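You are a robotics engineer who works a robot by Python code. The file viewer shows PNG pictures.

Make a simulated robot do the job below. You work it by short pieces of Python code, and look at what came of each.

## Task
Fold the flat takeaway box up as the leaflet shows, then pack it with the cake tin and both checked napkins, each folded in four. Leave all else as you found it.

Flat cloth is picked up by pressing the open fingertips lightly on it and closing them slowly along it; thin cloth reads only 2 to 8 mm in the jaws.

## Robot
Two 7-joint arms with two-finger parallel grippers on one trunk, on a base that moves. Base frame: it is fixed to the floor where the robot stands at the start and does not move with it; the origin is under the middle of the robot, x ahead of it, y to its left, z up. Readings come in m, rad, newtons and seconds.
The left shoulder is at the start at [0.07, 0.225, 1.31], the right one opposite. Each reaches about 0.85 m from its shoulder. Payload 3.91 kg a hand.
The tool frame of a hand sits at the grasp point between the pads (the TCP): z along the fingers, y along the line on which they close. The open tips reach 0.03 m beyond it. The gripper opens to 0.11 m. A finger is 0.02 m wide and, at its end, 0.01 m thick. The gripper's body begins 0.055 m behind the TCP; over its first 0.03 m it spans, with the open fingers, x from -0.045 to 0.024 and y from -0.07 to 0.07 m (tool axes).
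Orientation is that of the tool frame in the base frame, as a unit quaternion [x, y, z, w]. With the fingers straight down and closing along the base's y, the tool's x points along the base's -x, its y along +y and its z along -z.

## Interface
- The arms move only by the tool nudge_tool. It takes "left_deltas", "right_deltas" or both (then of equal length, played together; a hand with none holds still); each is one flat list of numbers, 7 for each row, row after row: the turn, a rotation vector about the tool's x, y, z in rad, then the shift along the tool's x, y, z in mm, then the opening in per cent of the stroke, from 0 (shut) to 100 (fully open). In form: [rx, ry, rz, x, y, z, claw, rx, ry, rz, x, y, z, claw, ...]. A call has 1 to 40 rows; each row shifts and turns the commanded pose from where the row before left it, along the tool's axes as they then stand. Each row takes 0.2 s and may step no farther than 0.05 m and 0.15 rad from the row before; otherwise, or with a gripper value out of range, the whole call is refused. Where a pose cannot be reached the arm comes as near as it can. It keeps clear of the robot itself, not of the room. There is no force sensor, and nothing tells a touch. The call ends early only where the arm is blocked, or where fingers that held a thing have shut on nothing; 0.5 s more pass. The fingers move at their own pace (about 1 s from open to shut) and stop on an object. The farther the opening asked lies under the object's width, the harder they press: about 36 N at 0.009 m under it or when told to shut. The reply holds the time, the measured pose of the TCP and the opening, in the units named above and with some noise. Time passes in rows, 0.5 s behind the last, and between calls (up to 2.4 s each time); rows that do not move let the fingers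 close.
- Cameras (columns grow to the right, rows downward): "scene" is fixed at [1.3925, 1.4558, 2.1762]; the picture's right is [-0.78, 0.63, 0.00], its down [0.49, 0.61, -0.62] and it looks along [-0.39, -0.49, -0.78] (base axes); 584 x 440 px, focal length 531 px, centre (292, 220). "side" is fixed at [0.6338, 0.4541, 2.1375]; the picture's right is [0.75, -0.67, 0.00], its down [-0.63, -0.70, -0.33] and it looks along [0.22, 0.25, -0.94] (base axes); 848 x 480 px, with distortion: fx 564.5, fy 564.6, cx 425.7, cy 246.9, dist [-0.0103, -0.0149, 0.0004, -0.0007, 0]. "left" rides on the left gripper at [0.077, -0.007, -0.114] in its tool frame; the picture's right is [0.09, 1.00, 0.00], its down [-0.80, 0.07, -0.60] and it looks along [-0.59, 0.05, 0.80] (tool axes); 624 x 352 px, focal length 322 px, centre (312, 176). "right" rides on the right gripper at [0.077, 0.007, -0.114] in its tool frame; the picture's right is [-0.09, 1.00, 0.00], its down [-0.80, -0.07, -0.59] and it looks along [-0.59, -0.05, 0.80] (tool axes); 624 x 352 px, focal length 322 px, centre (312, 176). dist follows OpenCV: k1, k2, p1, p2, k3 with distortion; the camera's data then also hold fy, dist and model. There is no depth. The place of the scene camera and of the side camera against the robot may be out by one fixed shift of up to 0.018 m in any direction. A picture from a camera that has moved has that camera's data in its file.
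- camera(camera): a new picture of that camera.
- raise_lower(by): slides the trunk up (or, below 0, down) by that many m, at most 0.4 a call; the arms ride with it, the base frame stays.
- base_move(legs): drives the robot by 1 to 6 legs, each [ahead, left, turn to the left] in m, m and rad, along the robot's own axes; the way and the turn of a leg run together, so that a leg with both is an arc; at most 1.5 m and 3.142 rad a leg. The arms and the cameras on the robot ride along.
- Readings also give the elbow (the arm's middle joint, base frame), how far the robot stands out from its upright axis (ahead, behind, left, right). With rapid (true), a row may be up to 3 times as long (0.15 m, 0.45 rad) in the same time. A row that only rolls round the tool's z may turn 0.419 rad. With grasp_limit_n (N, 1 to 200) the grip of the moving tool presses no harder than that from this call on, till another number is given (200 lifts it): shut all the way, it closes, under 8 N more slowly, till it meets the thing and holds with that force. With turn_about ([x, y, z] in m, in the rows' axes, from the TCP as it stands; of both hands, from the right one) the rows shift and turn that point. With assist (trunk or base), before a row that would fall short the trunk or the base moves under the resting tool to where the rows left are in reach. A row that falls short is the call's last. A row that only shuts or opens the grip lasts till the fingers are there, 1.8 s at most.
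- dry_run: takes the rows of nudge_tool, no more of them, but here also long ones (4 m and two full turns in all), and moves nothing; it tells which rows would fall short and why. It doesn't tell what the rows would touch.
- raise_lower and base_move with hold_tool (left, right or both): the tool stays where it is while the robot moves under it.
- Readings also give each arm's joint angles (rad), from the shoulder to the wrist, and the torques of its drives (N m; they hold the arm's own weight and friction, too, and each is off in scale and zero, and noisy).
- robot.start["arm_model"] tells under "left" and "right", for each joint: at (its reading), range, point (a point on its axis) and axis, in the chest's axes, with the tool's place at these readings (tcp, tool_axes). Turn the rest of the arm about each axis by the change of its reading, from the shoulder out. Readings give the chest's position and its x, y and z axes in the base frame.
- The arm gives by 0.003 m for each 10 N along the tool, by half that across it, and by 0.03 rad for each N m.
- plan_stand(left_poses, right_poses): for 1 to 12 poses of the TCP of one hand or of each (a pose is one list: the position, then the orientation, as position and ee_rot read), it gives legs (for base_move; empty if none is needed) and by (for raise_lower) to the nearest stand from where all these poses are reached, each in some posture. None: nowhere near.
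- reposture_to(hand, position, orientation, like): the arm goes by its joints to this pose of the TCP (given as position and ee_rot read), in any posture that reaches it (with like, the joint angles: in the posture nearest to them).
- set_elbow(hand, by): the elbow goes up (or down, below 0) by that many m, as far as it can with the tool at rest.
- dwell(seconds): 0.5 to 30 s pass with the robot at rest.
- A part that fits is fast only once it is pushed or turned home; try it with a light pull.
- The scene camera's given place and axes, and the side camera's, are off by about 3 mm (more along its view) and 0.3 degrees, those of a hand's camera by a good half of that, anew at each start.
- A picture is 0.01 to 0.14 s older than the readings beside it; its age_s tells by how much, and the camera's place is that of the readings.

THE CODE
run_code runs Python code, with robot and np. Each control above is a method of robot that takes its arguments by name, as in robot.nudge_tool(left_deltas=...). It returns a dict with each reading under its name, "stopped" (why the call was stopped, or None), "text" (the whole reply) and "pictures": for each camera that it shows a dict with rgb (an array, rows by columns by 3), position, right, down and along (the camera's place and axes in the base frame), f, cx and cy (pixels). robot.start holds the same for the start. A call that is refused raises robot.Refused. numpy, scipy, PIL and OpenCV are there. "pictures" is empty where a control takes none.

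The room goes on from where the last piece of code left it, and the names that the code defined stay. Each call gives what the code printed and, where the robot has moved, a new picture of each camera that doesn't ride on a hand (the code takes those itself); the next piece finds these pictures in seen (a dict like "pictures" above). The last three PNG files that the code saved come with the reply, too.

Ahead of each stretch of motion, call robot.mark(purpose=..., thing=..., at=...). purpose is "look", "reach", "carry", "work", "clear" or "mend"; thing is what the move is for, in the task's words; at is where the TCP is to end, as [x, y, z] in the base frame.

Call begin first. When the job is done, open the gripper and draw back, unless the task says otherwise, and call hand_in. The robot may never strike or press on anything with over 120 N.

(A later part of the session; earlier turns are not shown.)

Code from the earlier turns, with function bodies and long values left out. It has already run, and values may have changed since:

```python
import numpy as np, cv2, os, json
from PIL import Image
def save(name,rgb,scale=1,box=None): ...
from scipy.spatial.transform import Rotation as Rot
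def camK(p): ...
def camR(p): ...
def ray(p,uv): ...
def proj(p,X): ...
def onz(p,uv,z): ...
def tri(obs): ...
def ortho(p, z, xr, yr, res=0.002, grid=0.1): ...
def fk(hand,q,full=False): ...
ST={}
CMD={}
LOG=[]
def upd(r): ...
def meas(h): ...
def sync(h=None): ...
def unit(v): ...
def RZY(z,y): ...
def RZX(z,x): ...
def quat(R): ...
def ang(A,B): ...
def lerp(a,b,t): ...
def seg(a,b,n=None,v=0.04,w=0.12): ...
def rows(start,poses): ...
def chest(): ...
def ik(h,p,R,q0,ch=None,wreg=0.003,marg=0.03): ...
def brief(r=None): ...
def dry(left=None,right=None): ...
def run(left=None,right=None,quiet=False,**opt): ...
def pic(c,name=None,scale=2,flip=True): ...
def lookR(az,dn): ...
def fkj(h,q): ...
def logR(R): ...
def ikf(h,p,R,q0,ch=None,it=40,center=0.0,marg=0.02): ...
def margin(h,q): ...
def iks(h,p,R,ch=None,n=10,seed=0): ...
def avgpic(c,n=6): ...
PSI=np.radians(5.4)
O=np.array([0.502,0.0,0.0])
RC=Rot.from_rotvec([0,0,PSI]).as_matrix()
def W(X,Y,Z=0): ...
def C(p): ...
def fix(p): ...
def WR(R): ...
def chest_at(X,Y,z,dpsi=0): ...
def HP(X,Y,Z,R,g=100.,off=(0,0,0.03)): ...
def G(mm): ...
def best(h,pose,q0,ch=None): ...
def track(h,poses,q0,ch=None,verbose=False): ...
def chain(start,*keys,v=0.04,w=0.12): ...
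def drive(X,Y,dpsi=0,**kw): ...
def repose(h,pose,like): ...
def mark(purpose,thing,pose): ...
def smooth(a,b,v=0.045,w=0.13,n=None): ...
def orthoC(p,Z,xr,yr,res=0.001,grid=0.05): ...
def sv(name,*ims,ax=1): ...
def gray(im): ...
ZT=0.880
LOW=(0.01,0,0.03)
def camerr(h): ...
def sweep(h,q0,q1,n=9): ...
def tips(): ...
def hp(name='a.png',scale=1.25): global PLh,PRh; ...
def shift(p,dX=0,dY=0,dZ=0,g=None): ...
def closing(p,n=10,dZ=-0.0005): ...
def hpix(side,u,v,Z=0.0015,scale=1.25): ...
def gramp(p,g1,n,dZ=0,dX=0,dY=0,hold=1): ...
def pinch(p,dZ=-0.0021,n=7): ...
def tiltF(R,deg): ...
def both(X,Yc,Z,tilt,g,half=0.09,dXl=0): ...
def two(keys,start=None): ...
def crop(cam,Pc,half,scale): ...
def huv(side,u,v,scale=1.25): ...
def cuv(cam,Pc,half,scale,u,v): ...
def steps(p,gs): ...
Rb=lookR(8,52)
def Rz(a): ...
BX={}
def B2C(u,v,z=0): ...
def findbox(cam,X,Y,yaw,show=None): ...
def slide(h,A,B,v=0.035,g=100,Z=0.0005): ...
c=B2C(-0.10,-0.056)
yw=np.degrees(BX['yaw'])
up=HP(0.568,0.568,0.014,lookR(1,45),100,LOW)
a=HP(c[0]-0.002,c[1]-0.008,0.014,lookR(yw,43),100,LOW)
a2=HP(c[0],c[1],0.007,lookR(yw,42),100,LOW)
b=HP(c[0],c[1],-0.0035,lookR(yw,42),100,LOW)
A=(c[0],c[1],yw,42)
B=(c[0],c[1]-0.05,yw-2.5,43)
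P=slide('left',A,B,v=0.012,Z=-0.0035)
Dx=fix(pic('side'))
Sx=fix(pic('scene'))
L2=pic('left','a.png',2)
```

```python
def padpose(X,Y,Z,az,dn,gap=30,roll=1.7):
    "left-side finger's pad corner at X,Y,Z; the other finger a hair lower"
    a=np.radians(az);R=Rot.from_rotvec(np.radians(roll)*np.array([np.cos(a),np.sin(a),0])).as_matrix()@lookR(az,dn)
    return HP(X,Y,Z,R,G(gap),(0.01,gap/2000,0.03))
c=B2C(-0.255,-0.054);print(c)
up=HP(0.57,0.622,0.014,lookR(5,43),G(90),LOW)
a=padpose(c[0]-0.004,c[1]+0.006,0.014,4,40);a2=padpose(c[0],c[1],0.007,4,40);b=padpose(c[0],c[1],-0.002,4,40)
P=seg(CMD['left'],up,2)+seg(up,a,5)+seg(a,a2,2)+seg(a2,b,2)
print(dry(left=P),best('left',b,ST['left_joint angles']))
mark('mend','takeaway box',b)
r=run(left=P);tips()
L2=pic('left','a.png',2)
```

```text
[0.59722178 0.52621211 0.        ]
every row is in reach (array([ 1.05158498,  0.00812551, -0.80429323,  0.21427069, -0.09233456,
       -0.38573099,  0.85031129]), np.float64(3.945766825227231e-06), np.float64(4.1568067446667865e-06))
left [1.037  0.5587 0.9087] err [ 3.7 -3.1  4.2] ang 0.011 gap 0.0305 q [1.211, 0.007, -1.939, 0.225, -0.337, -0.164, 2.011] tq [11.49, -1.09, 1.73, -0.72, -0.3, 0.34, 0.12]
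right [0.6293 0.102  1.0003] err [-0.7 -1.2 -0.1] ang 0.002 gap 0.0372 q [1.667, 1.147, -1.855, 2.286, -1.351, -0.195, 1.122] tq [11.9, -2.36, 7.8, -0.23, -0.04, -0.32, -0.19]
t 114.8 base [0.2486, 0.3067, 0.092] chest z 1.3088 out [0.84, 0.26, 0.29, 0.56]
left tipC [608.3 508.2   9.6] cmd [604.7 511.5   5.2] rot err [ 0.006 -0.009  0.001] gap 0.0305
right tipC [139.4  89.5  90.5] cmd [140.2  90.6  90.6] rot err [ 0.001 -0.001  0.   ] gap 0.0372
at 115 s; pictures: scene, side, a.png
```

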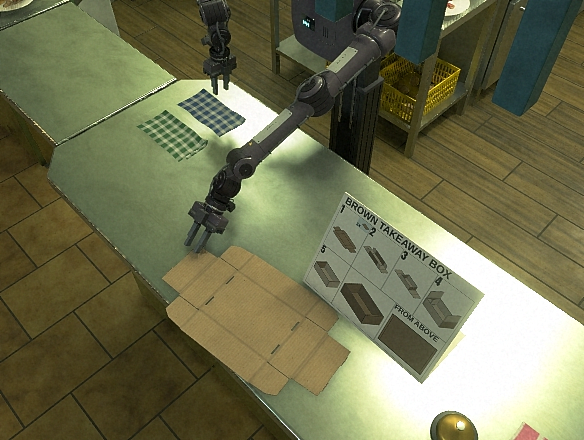

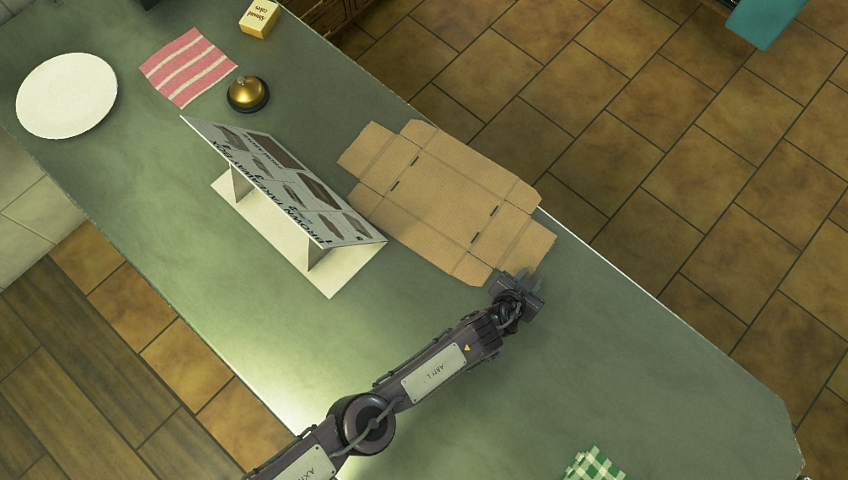

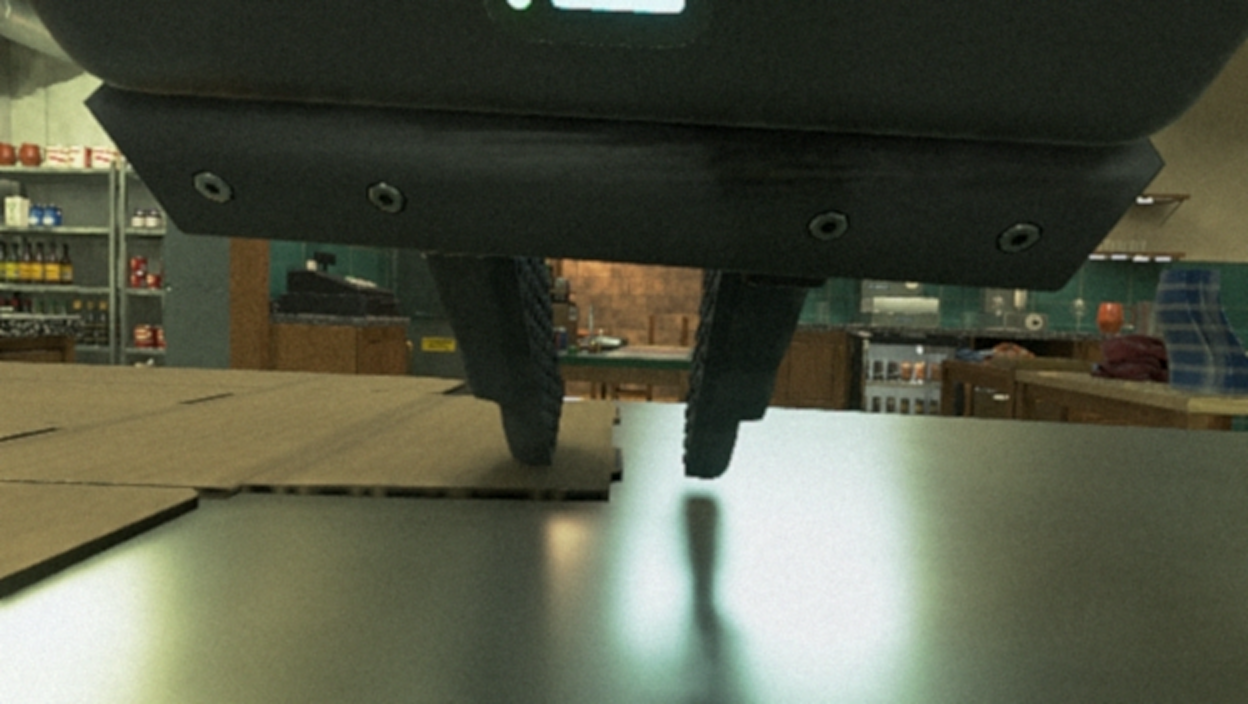

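```python
def ride(leg,**kw):
    "base move that carries the commanded poses along"
    x0,y0,t0=ST['robot x, y, heading']
    r=upd(robot.base_move(legs=[[float(v) for v in leg]],**kw));LOG.append(r['text'])
    x1,y1,t1=ST['robot x, y, heading'];R=Rz(t1-t0)
    for h in CMD:
        if kw.get('hold_tool') in (h,'both'): continue
        p,Q,g=CMD[h];CMD[h]=(R@(p-[x0,y0,0])+[x1,y1,0],R@Q,g)
    print('base C',C([x1,y1,0])[:2].round(4),'dpsi %.4f'%(t1-PSI),r['stopped']);return r
mark('carry','takeaway box',W(0.595,0.31,0.03))
r=ride([0,-0.08,0]);tips()
Sx=fix(pic('scene'));findbox(Sx,0.615,0.72,0.13)
L2=pic('left','a.png',2)
```

```text
base C [-0.2304  0.2519] dpsi -0.0022 None
left tipC [607.  425.1   8. ] cmd [597.7 434.2   5.2] rot err [-0.007 -0.004 -0.005] gap 0.031
right tipC [139.1  10.6  90.6] cmd [133.2  13.3  90.6] rot err [ 0.001 -0.001 -0.003] gap 0.0372
box 0.6166 0.7757 yaw deg 7.89
at 116 s; pictures: scene, side, a.png
```

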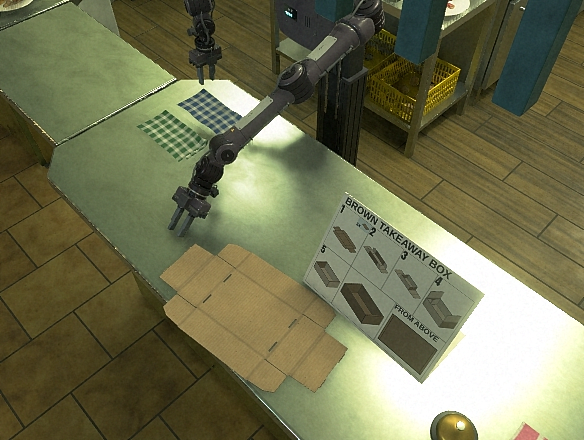

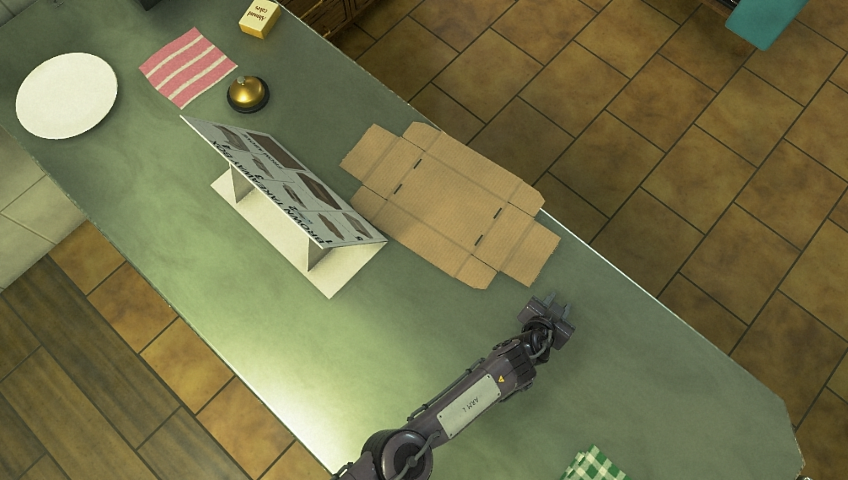

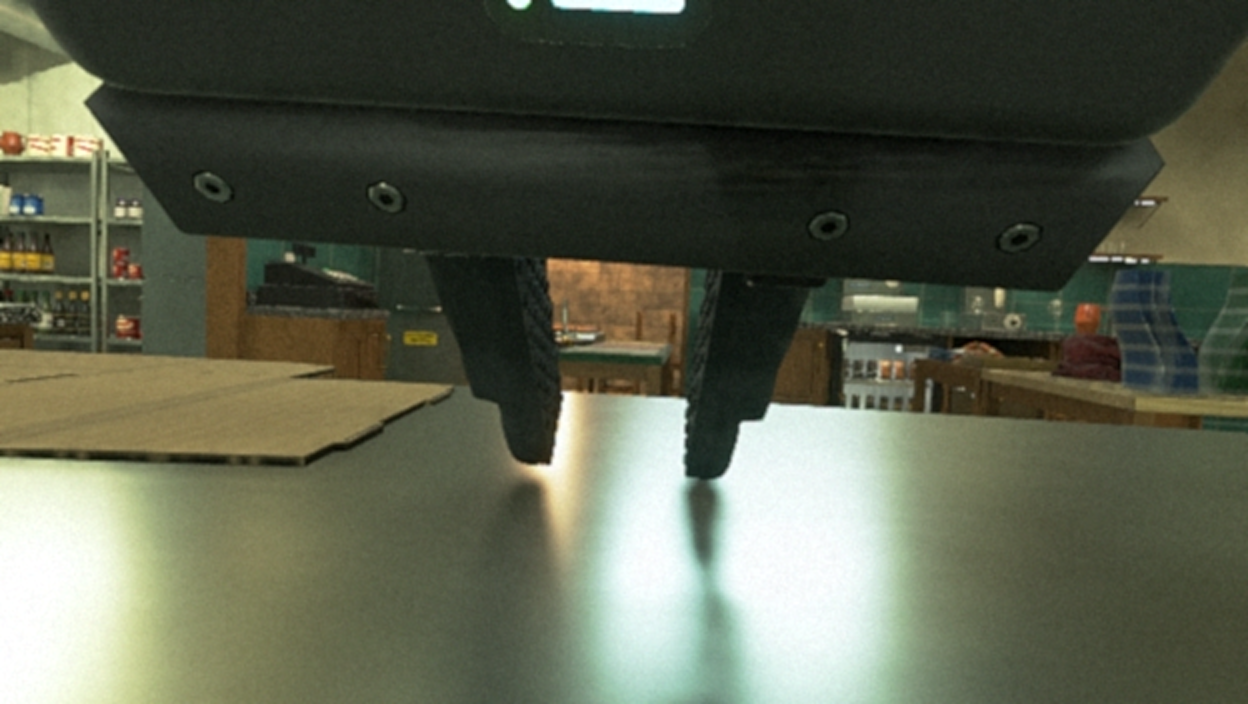

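```python
p,R=meas('left');CMD['left']=(p-[0,0,0.003],R,CMD['left'][2])
up=shift(CMD['left'],dX=-0.03,dZ=0.03,g=G(70))
mark('mend','takeaway box',W(0.54,0.63,0.03))
r=run(left=seg(CMD['left'],up,3),quiet=True)
r=drive(-0.225,0.37);brief(r);print(C(ST['chest position']))
Dx=fix(avgpic('side',4));Sx=fix(avgpic('scene',4));findbox(Sx,0.6166,0.7757,0.137)
sv('b.png',orthoC(Sx,0.003,(0.40,0.80),(0.45,1.1),0.0005,0.05))
```

```text
base C [-0.2231  0.3683] dpsi -0.0012 None
left [1.0062 0.5935 0.9372] err [0. 0. 0.] ang 0.000 gap 0.0695 q [1.358, 0.318, -1.927, 0.85, -0.401, -0.419, 2.103] tq [15.96, -1.34, 5.11, -0.79, 1.59, -0.6, 0.12]
right [0.6323 0.1422 1.0005] err [0. 0. 0.] ang 0.000 gap 0.0372 q [1.669, 1.15, -1.855, 2.29, -1.353, -0.195, 1.124] tq [12.5, -1.46, 7.91, 0.27, -0.13, -0.41, -0.16]
t 119.3 base [0.2452, 0.3457, 0.093] chest z 1.3086 out [0.81, 0.26, 0.38, 0.56]
[-0.2146742   0.36743331  0.4286    ]
box 0.6168 0.7761 yaw deg 7.96
at 119 s; pictures: scene, side, b.png
```

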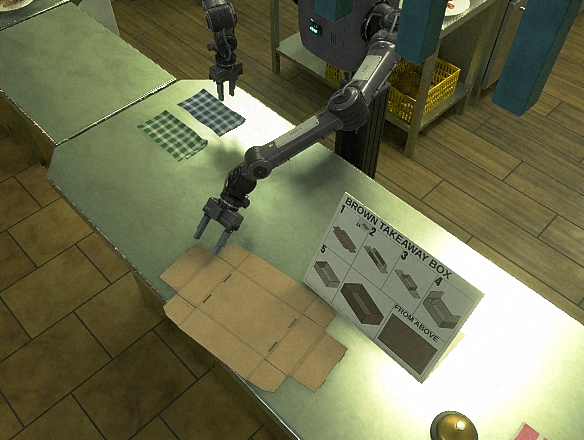

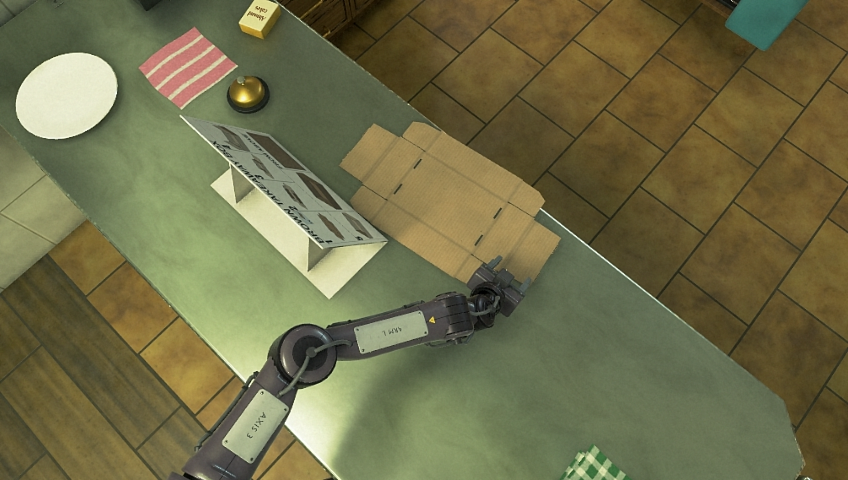

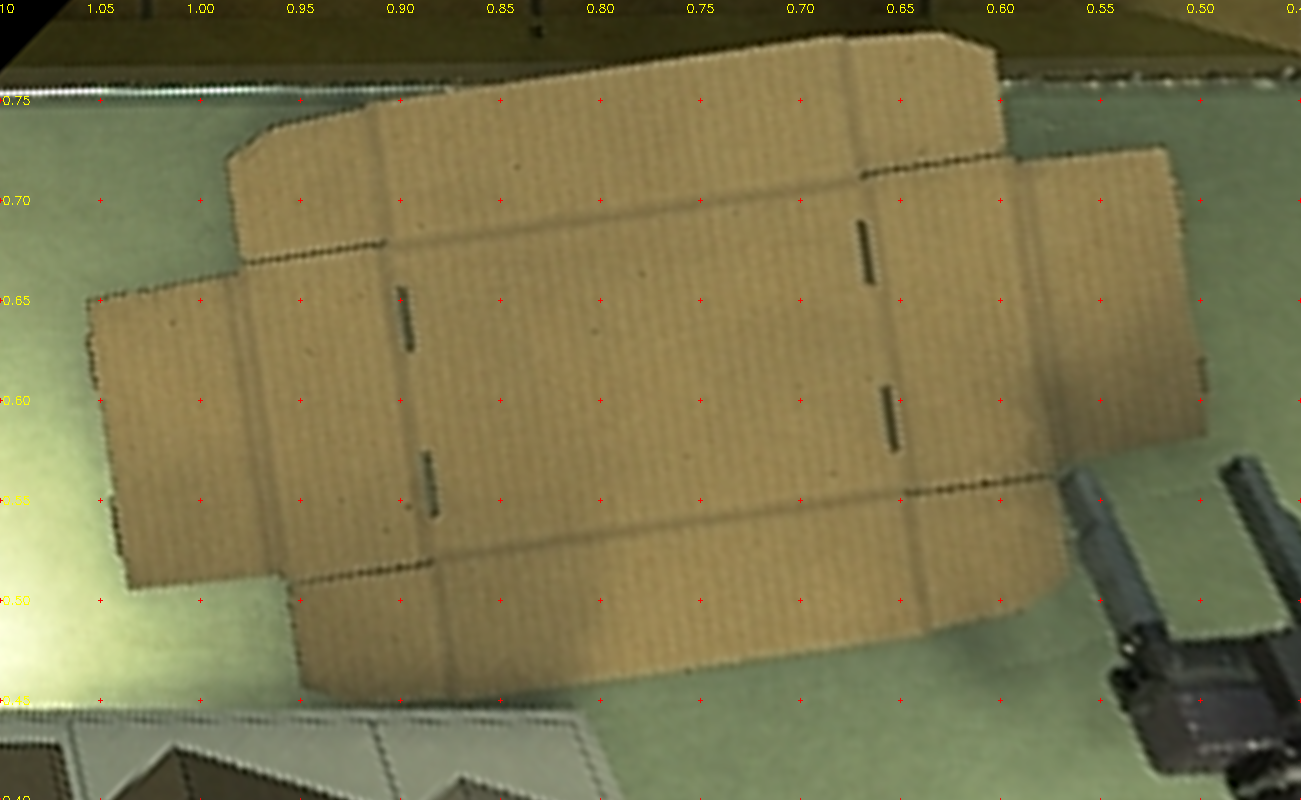

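```python
def Rx(a): return Rot.from_rotvec([a,0,0]).as_matrix()
def Ry(a): return Rot.from_rotvec([0,a,0]).as_matrix()
def BP(u,v,Z,R,g,off=(0,0,0.03)):
    c=B2C(u,v);return HP(c[0],c[1],Z,Rz(BX['yaw'])@R,g,off)
PIT=50
def earpose(rho,gap,Au,AZ,v=-0.092,pit=None):
    return BP(Au,v,AZ,Rx(-np.radians(rho))@lookR(0,pit or PIT),G(gap),(0.01,gap/2000+0.007,0.03))
hov=earpose(-0.5,110,-0.081,0.016)
P=smooth(CMD['left'],hov);print(dry(left=P+seg(hov,earpose(35,95,-0.081,0.0))))
r=run(left=P);tips()
L2=avgpic('left',3);save('a.png',L2['rgb'][::-1,::-1],2.5)
def orthoB(p,Z,ur,vr,res=0.0004,grid=0.02):
    vs=np.arange(vr[1],vr[0],-res); us=np.arange(ur[1],ur[0],-res)
    V,U=np.meshgrid(vs,us,indexing='ij')
    P=np.c_[V.ravel(),U.ravel(),np.zeros(V.size)]@Rz(BX['yaw']).T+[BX['X'],BX['Y'],0]
    P=O+P@RC.T+[0,0,ZT+Z]
    uv=proj(p,P).astype(np.float32).reshape(V.shape+(2,))
    im=cv2.remap(p['rgb'],uv[...,0],uv[...,1],cv2.INTER_CUBIC).copy()
    for x in np.arange(np.ceil(vr[0]/grid)*grid,vr[1],grid):
        r_=int(round((vr[1]-x)/res)); cv2.putText(im,'%.2f'%x,(2,r_+4),0,0.4,(255,255,0),1)
        for y in np.arange(np.ceil(ur[0]/grid)*grid,ur[1],grid): cv2.drawMarker(im,(int(round((ur[1]-y)/res)),r_),(255,0,0),cv2.MARKER_CROSS,5,1)
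    for y in np.arange(np.ceil(ur[0]/grid)*grid,ur[1],grid): cv2.putText(im,'%.2f'%y,(int(round((ur[1]-y)/res))-16,12),0,0.4,(255,255,0),1)
    return im
sv('b.png',orthoB(L2,0.003,(-0.29,-0.03),(-0.17,0.0),0.00025))
```

```text
every row is in reach
left [0.9754 0.6671 0.9253] err [ 0.1 -0.3  0.4] ang 0.001 gap 0.11 q [1.377, 0.443, -1.885, 0.867, -0.574, -0.291, 2.129] tq [15.33, -0.83, 5.11, -0.83, 1.24, -0.42, 0.11]
right [0.6321 0.1417 1.0005] err [-0.2 -0.5  0. ] ang 0.000 gap 0.0372 q [1.67, 1.15, -1.855, 2.292, -1.353, -0.194, 1.124] tq [11.84, -2.72, 8.16, -0.01, -0.06, -0.4, -0.19]
t 120.6 base [0.2451, 0.3455, 0.093] chest z 1.3081 out [0.79, 0.26, 0.41, 0.56]
left tipC [553.1 622.5  22.3] cmd [553.1 622.7  21.9] rot err [0.    0.    0.001] gap 0.11
right tipC [145.9 128.8  90.7] cmd [146.2 129.2  90.7] rot err [0. 0. 0.] gap 0.0372
at 121 s; pictures: scene, side, a.png, b.png
```

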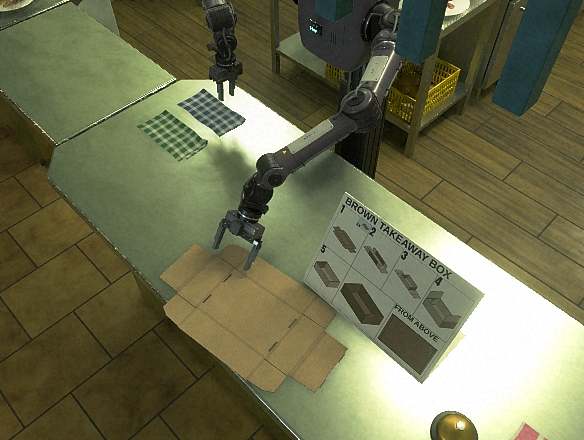

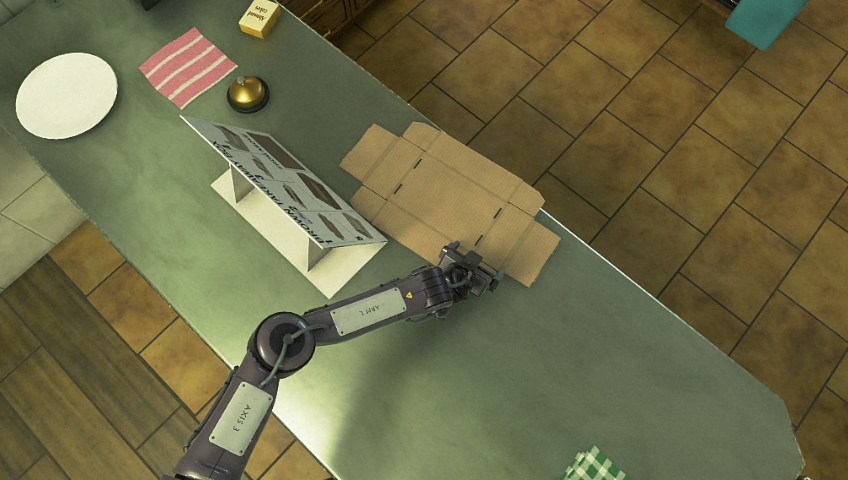

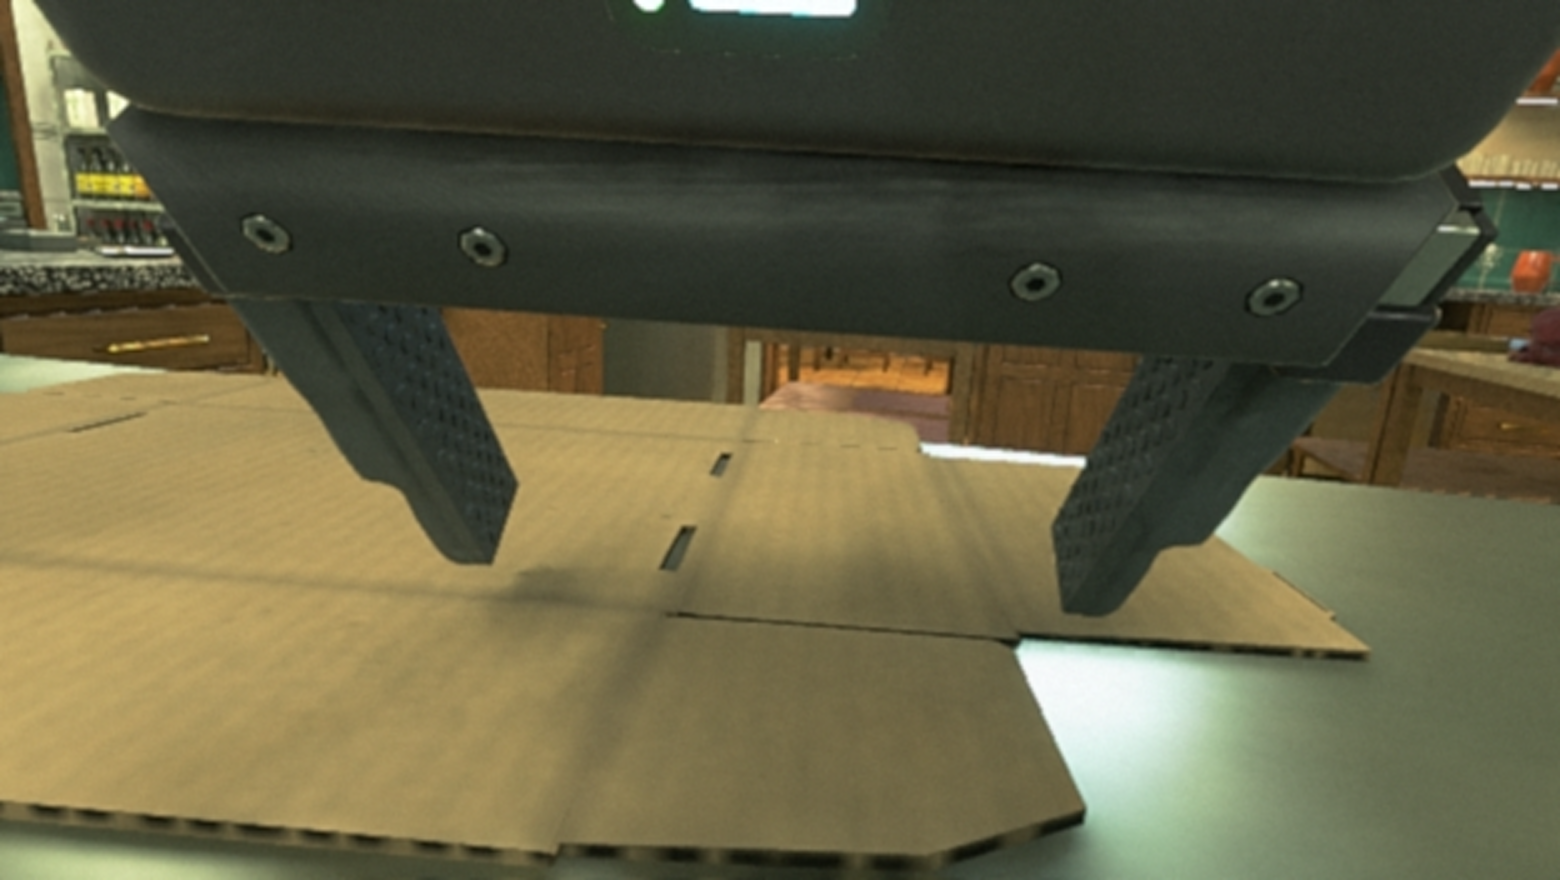

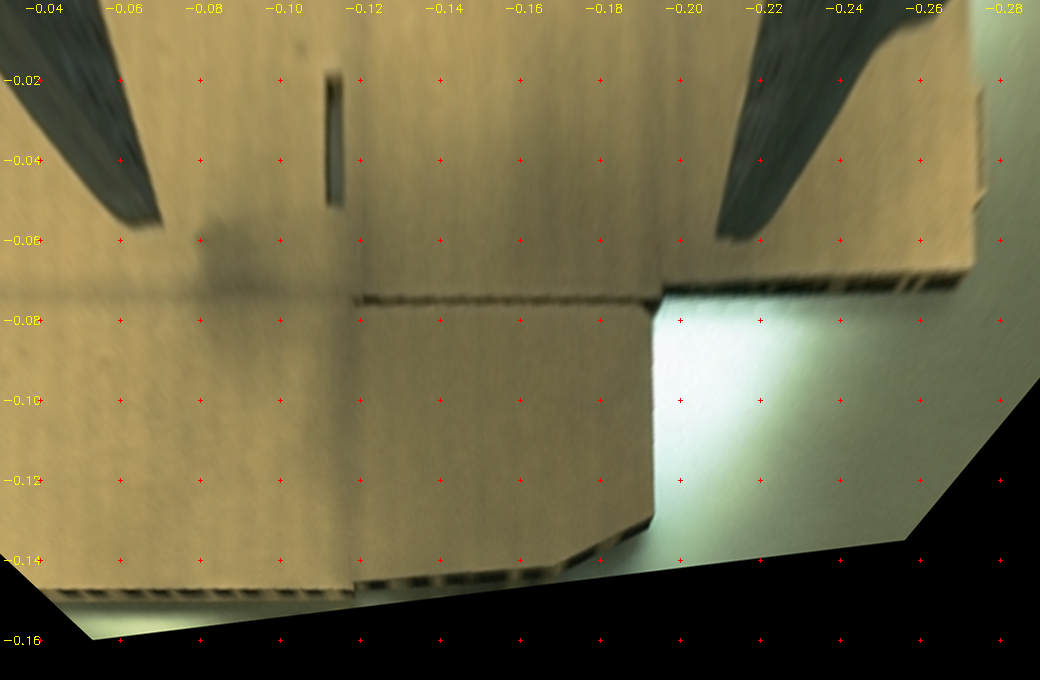

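```python
AZ=-0.003
P=seg(CMD['left'],earpose(-0.5,110,-0.081,0.006),2)+seg(earpose(-0.5,110,-0.081,0.006),earpose(-0.5,110,-0.081,AZ),3)
mark('work','takeaway box',P[-1])
r=run(left=P,quiet=True);tips()
La=pic('left')
P=[earpose(-0.5,106,-0.081,AZ),earpose(-0.5,102,-0.081,AZ),earpose(-0.3,99,-0.081,AZ),earpose(0.5,99,-0.081,AZ),earpose(2.5,96,-0.081,AZ),earpose(5.5,96,-0.081,AZ),earpose(9,93,-0.081,AZ),earpose(13,93,-0.081,AZ)]
r=run(left=P);tips()
L2=pic('left');save('a.png',np.concatenate([La['rgb'][::-1,::-1][130:],L2['rgb'][::-1,::-1][130:]],0),2.5)
sv('b.png',crop(fix(pic('scene')),(0.55,0.63,0.02),60,8))
```

```text
left tipC [553.  622.1   8.2] cmd [553.1 622.7   2.9] rot err [ 0.01  -0.003  0.004] gap 0.11
right tipC [144.9 128.3  90.8] cmd [146.2 129.2  90.7] rot err [ 0.001 -0.002 -0.001] gap 0.0372
left [0.9728 0.6811 0.9222] err [ 1.3 -2.6  4.5] ang 0.011 gap 0.0922 q [1.312, 0.559, -1.791, 0.895, -0.442, -0.14, 2.124] tq [11.43, 1.7, 3.86, -0.97, -0.25, -0.18, 0.29]
right [0.6317 0.1414 1.0005] err [-0.6 -0.8  0. ] ang 0.002 gap 0.0372 q [1.669, 1.148, -1.855, 2.288, -1.353, -0.194, 1.122] tq [12.67, -1.98, 8.43, 0.89, -0.24, -0.35, -0.03]
t 123.7 base [0.2451, 0.3456, 0.093] chest z 1.3081 out [0.79, 0.26, 0.44, 0.56]
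left tipC [552.7 631.6  19.9] cmd [551.5 634.   15.3] rot err [ 0.011 -0.003  0.002] gap 0.0922
right tipC [145.5 128.5  90.7] cmd [146.2 129.2  90.7] rot err [ 0.001 -0.002 -0.001] gap 0.0372
at 124 s; pictures: scene, side, a.png, b.png
```

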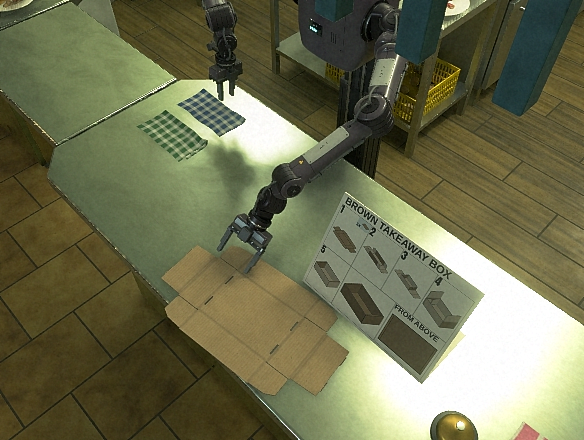

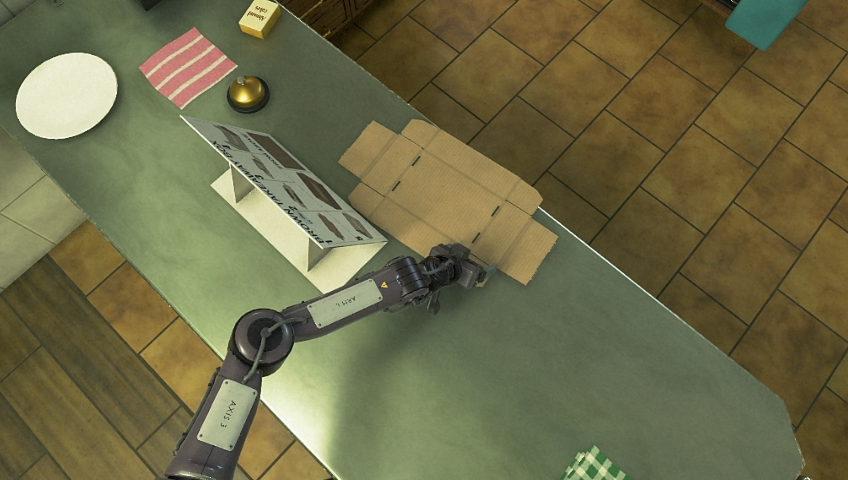

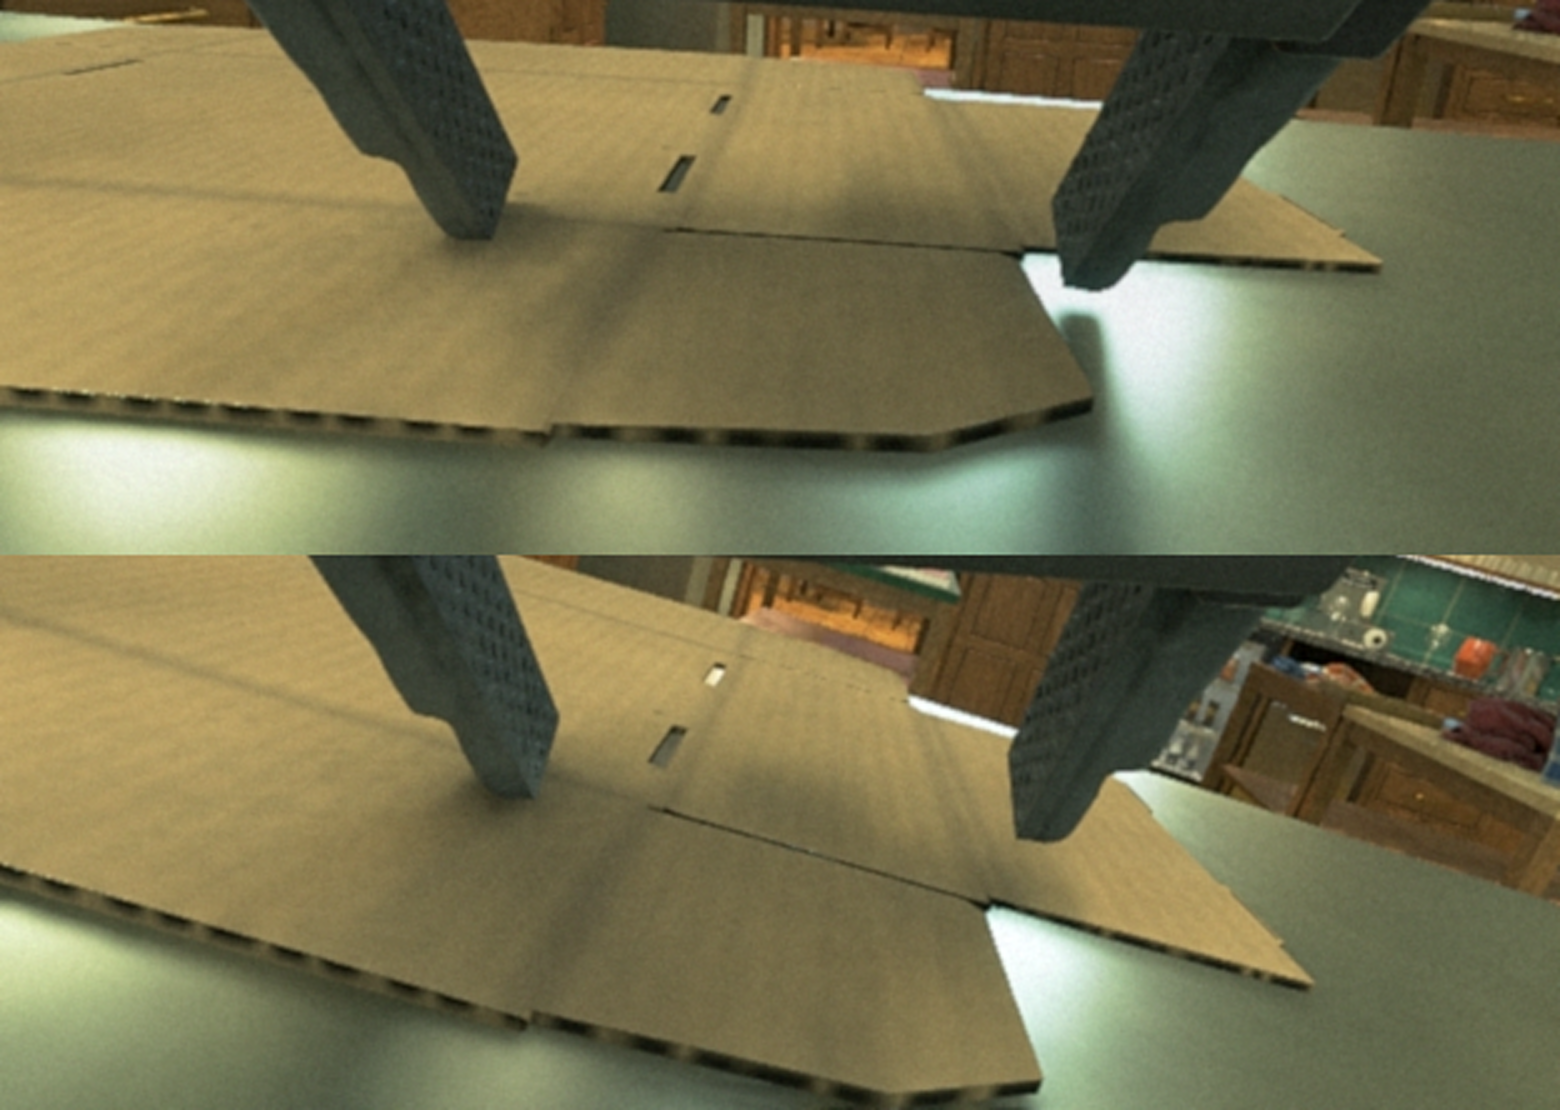

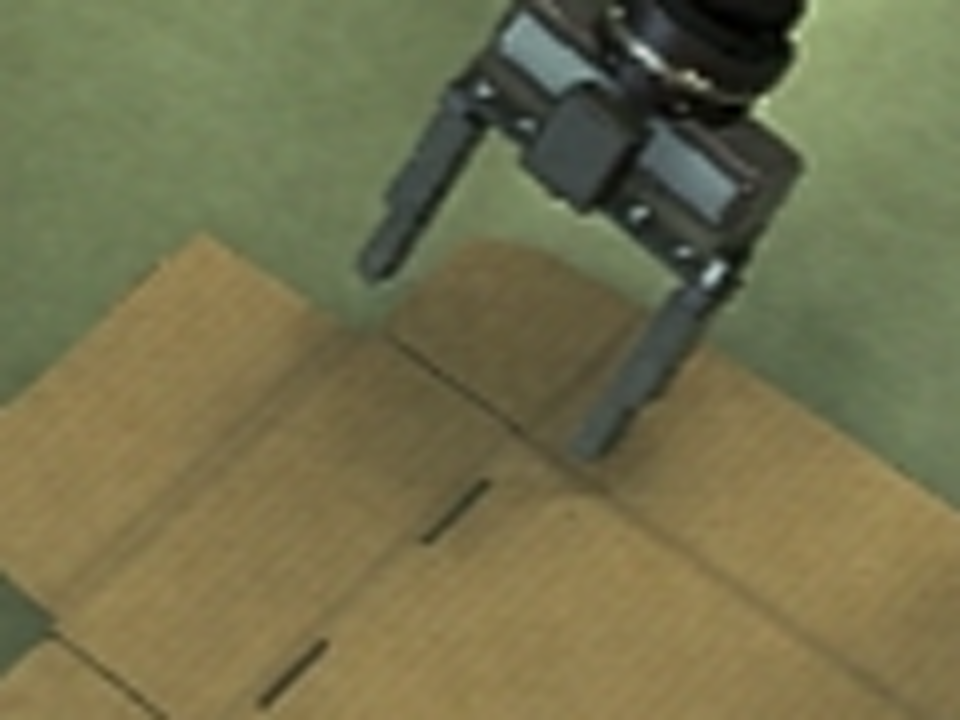

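```python
Sx=fix(avgpic('scene',3));findbox(Sx,0.6166,0.786,0.135)
HK=(0.01,-0.008,0.03)
def hookR(az,dn,roll): return Rz(np.radians(az))@Rx(np.radians(roll))@lookR(0,dn)
Rh=hookR(np.degrees(BX['yaw']),44,20)
def hk(u,v,Z,g=0): c=B2C(u,v);return HP(c[0],c[1],Z,Rh,g,HK)
up=shift(CMD['left'],dZ=0.016,g=G(70))
a=hk(-0.104,-0.046,0.018);a2=hk(-0.104,-0.046,0.007);b=hk(-0.104,-0.046,-0.002)
P=seg(CMD['left'],up,2,)+seg(up,a,7)+seg(a,a2,2)+seg(a2,b,2)
P=[(p[0],p[1],p[2] if i<2 else max(0,G(70)-(i-1)*22)) for i,p in enumerate(P)]
Q=seg(b,hk(-0.122,-0.046,-0.002),4)+seg(hk(-0.122,-0.046,-0.002),hk(-0.16,-0.046,-0.002),5)
print(dry(left=P+Q),best('left',b,ST['left_joint angles']))
print([round(min(C(p[0]+p[1]@np.array([x,sy*(p[2]*0.00055+0.008),0.03]))[2] for x in(.01,-.01) for sy in(1,-1)),4) for p in P])
```

```text
box 0.6186 0.784 yaw deg 7.42
every row is in reach (array([ 1.08424931,  0.20495708, -1.1642572 ,  0.33172   , -0.21867768,
       -0.55399152,  1.02272056]), np.float64(1.337104462792742e-05), np.float64(2.2452839638042146e-05))
[np.float64(0.0061), np.float64(0.0154), np.float64(0.0194), np.float64(0.0216), np.float64(0.0219), np.float64(0.0206), np.float64(0.0195), np.float64(0.0187), np.float64(0.018), np.float64(0.0125), np.float64(0.007), np.float64(0.0025), np.float64(-0.002)]
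at 124 s; pictures: scene, side
```

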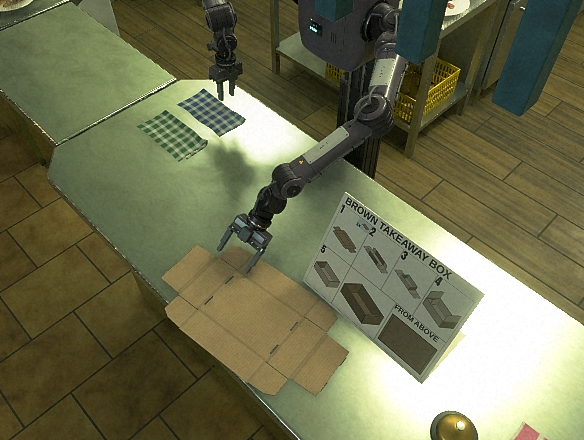

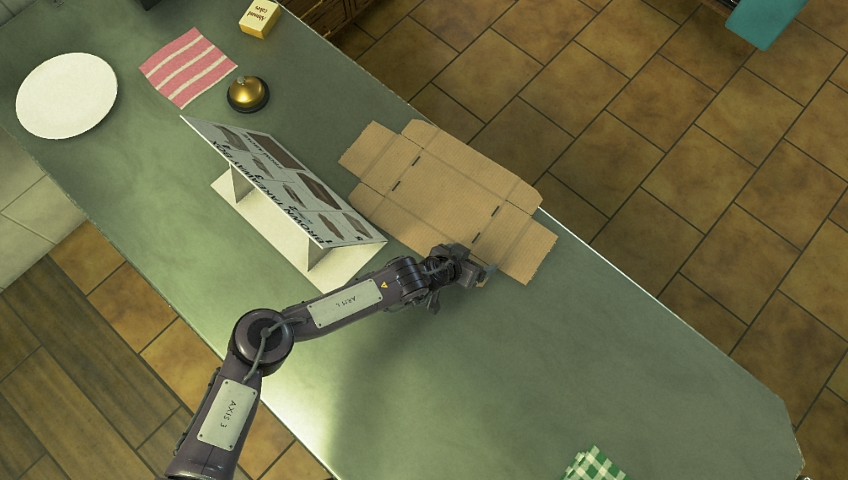

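```python
mark('mend','takeaway box',b)
r=run(left=P,quiet=True);tips();La=pic('left')
mark('carry','takeaway box',Q[-1])
r=run(left=Q);tips()
L2=pic('left');save('a.png',np.concatenate([La['rgb'][::-1,::-1][130:],L2['rgb'][::-1,::-1][130:]],0),2.5)
Sx=fix(pic('scene'));findbox(Sx,0.6186,0.77,0.13)
```

```text
left tipC [595.5 680.   10.9] cmd [592.6 680.8   7.5] rot err [-0.001 -0.008  0.003] gap 0.0
right tipC [145.2 128.2  90.6] cmd [146.2 129.2  90.7] rot err [ 0.001 -0.002 -0.001] gap 0.0372
left [1.0231 0.6699 0.9098] err [2.2 2.7 2.7] ang 0.012 gap 0.0 q [1.178, 0.005, -1.452, 0.108, -0.332, -0.478, 1.325] tq [12.48, -3.67, 1.69, 1.74, 0.42, 0.61, 0.08]
right [0.6317 0.1412 1.0004] err [-0.6 -1.  -0.1] ang 0.002 gap 0.0372 q [1.677, 1.15, -1.848, 2.293, -1.361, -0.183, 1.127] tq [12.29, -2.61, 7.95, 0.17, -0.17, -0.33, -0.14]
t 128.8 base [0.2451, 0.3455, 0.093] chest z 1.3042 out [0.83, 0.26, 0.29, 0.56]
left tipC [602.4 628.   10.4] cmd [599.8 625.3   7.5] rot err [ 0.006 -0.007  0.006] gap 0.0
right tipC [145.5 128.3  90.6] cmd [146.2 129.2  90.7] rot err [ 0.001 -0.002 -0.001] gap 0.0372
box 0.623 0.7446 yaw deg 9.47
at 129 s; pictures: scene, side, a.png
```

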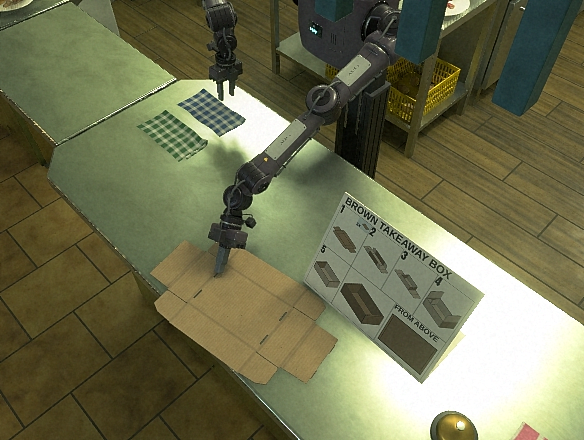

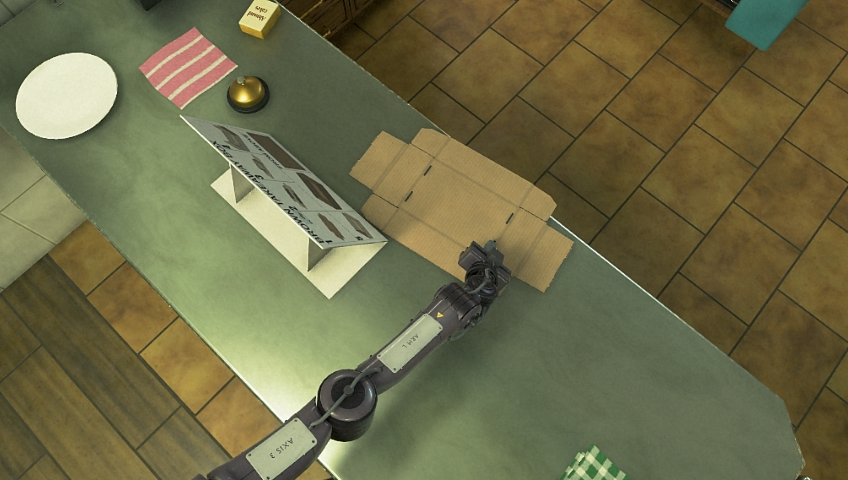

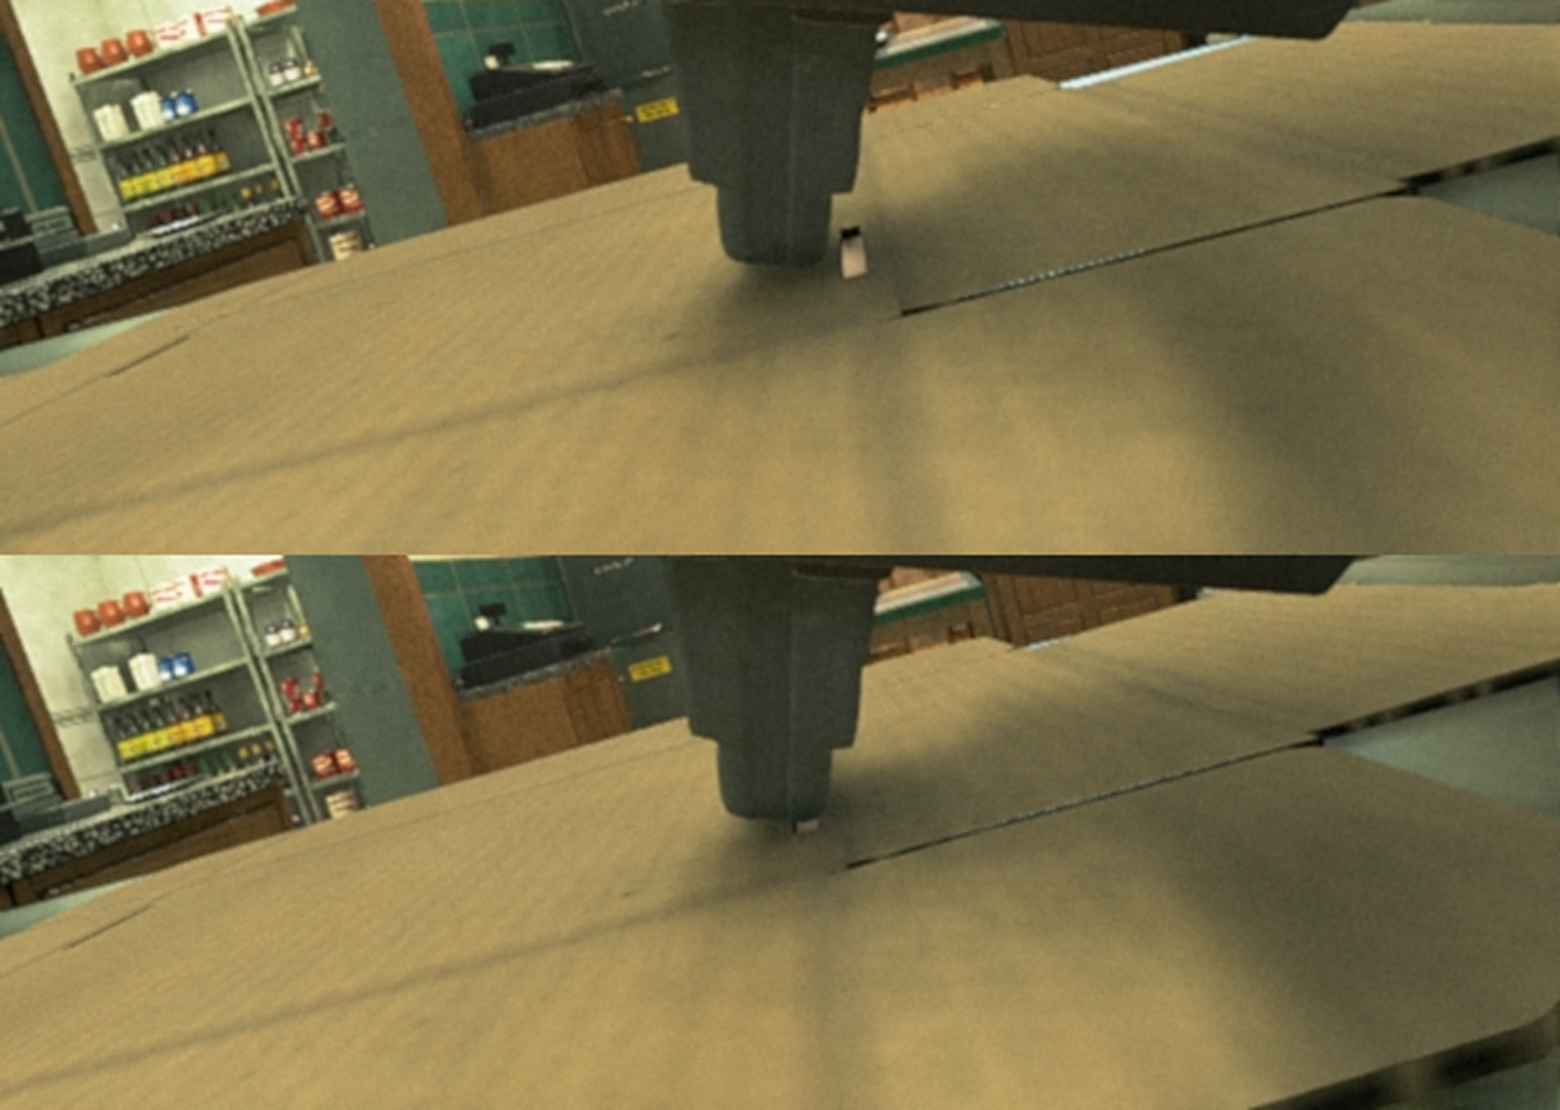

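```python
OUT=np.array([(-.2745,-.073),(-.2745,.073),(-.195,.079),(-.193,.13),(-.17,.147),(-.1185,.1505),(.1185,.1505),(.17,.147),(.193,.13),(.195,.079),(.2745,.073),(.2745,-.073),(.195,-.079),(.193,-.13),(.17,-.147),(.1185,-.1505),(-.1185,-.1505),(-.17,-.147),(-.193,-.13),(-.195,-.079)])
def outline(X,Y,yaw): return np.c_[X+OUT[:,1]*np.cos(yaw)-OUT[:,0]*np.sin(yaw),Y+OUT[:,1]*np.sin(yaw)+OUT[:,0]*np.cos(yaw)]
from scipy.interpolate import splprep,splev
def spline(W_,n=200):
    W_=np.array(W_,float);tck,_=splprep(W_.T,s=0,k=min(3,len(W_)-1));p=np.array(splev(np.linspace(0,1,2000),tck)).T
    s_=np.r_[0,np.cumsum(np.linalg.norm(np.diff(p[:,:2],axis=0),axis=1))];t=np.linspace(0,s_[-1],n)
    return np.array([np.interp(t,s_,p[:,i]) for i in range(p.shape[1])]).T,s_[-1]
def tow(path,yaw,pu=-0.114,pv=-0.052,L=0.41):
    out=[]
    for i in range(len(path)):
        r_=np.array([pv*np.cos(yaw)-pu*np.sin(yaw),pv*np.sin(yaw)+pu*np.cos(yaw)])
        out.append((*(path[i,:2]-r_),yaw))
        if i+1<len(path):
            d=path[i+1,:2]-path[i,:2];rh=r_/np.linalg.norm(r_);yaw+=(rh[0]*d[1]-rh[1]*d[0])/L
    return np.array(out)
def drawtow(T,path):
    im=np.full((1000,1100,3),255,np.uint8);f=lambda p:np.c_[(1.15-p[:,1])*1000,(0.8-p[:,0])*1000].astype(np.int32)
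    for poly,col in(([(0.446,.808),(0.275,.808),(0.275,1.15),(0.446,1.15)],(200,0,0)),([(0.41,.195),(0.11,.195),(0.11,0.05),(0.41,0.05)],(0,150,0)),([(0,0),(0,1.15),(0.755,1.15),(0.755,0)],(0,0,0))):
        cv2.polylines(im,[f(np.array(poly))],True,col,2)
    for t in list(T[::25])+[T[-1]]: cv2.polylines(im,[f(outline(*t))],True,(160,110,40),1)
    cv2.polylines(im,[f(path)],False,(0,0,255),2);return im
p0=B2C(-0.114,-0.05)[:2];print(p0)
WP=[p0,(0.585,0.53),(0.545,0.44),(0.47,0.385),(0.36,0.37),(0.2,0.41),(0.03,0.52)]
path,ln=spline(WP);ims=[]
for L_ in (0.33,0.45):
    T=tow(path,BX['yaw'],L=L_);print(ln,T[-1],np.degrees(T[-1][2]));ims.append(drawtow(T,path))
Image.fromarray(cv2.resize(np.concatenate(ims,1),None,fx=0.7,fy=0.7,interpolation=cv2.INTER_AREA)).save('a.png')
```

```text
[0.59245868 0.62388806]
0.7687792217318087 [ 0.15526112  0.52310682 -1.1180502 ] -64.05955798529824
0.7687792217318087 [ 0.15081214  0.55323292 -0.87440787] -50.0998803208642
at 129 s; pictures: a.png
```

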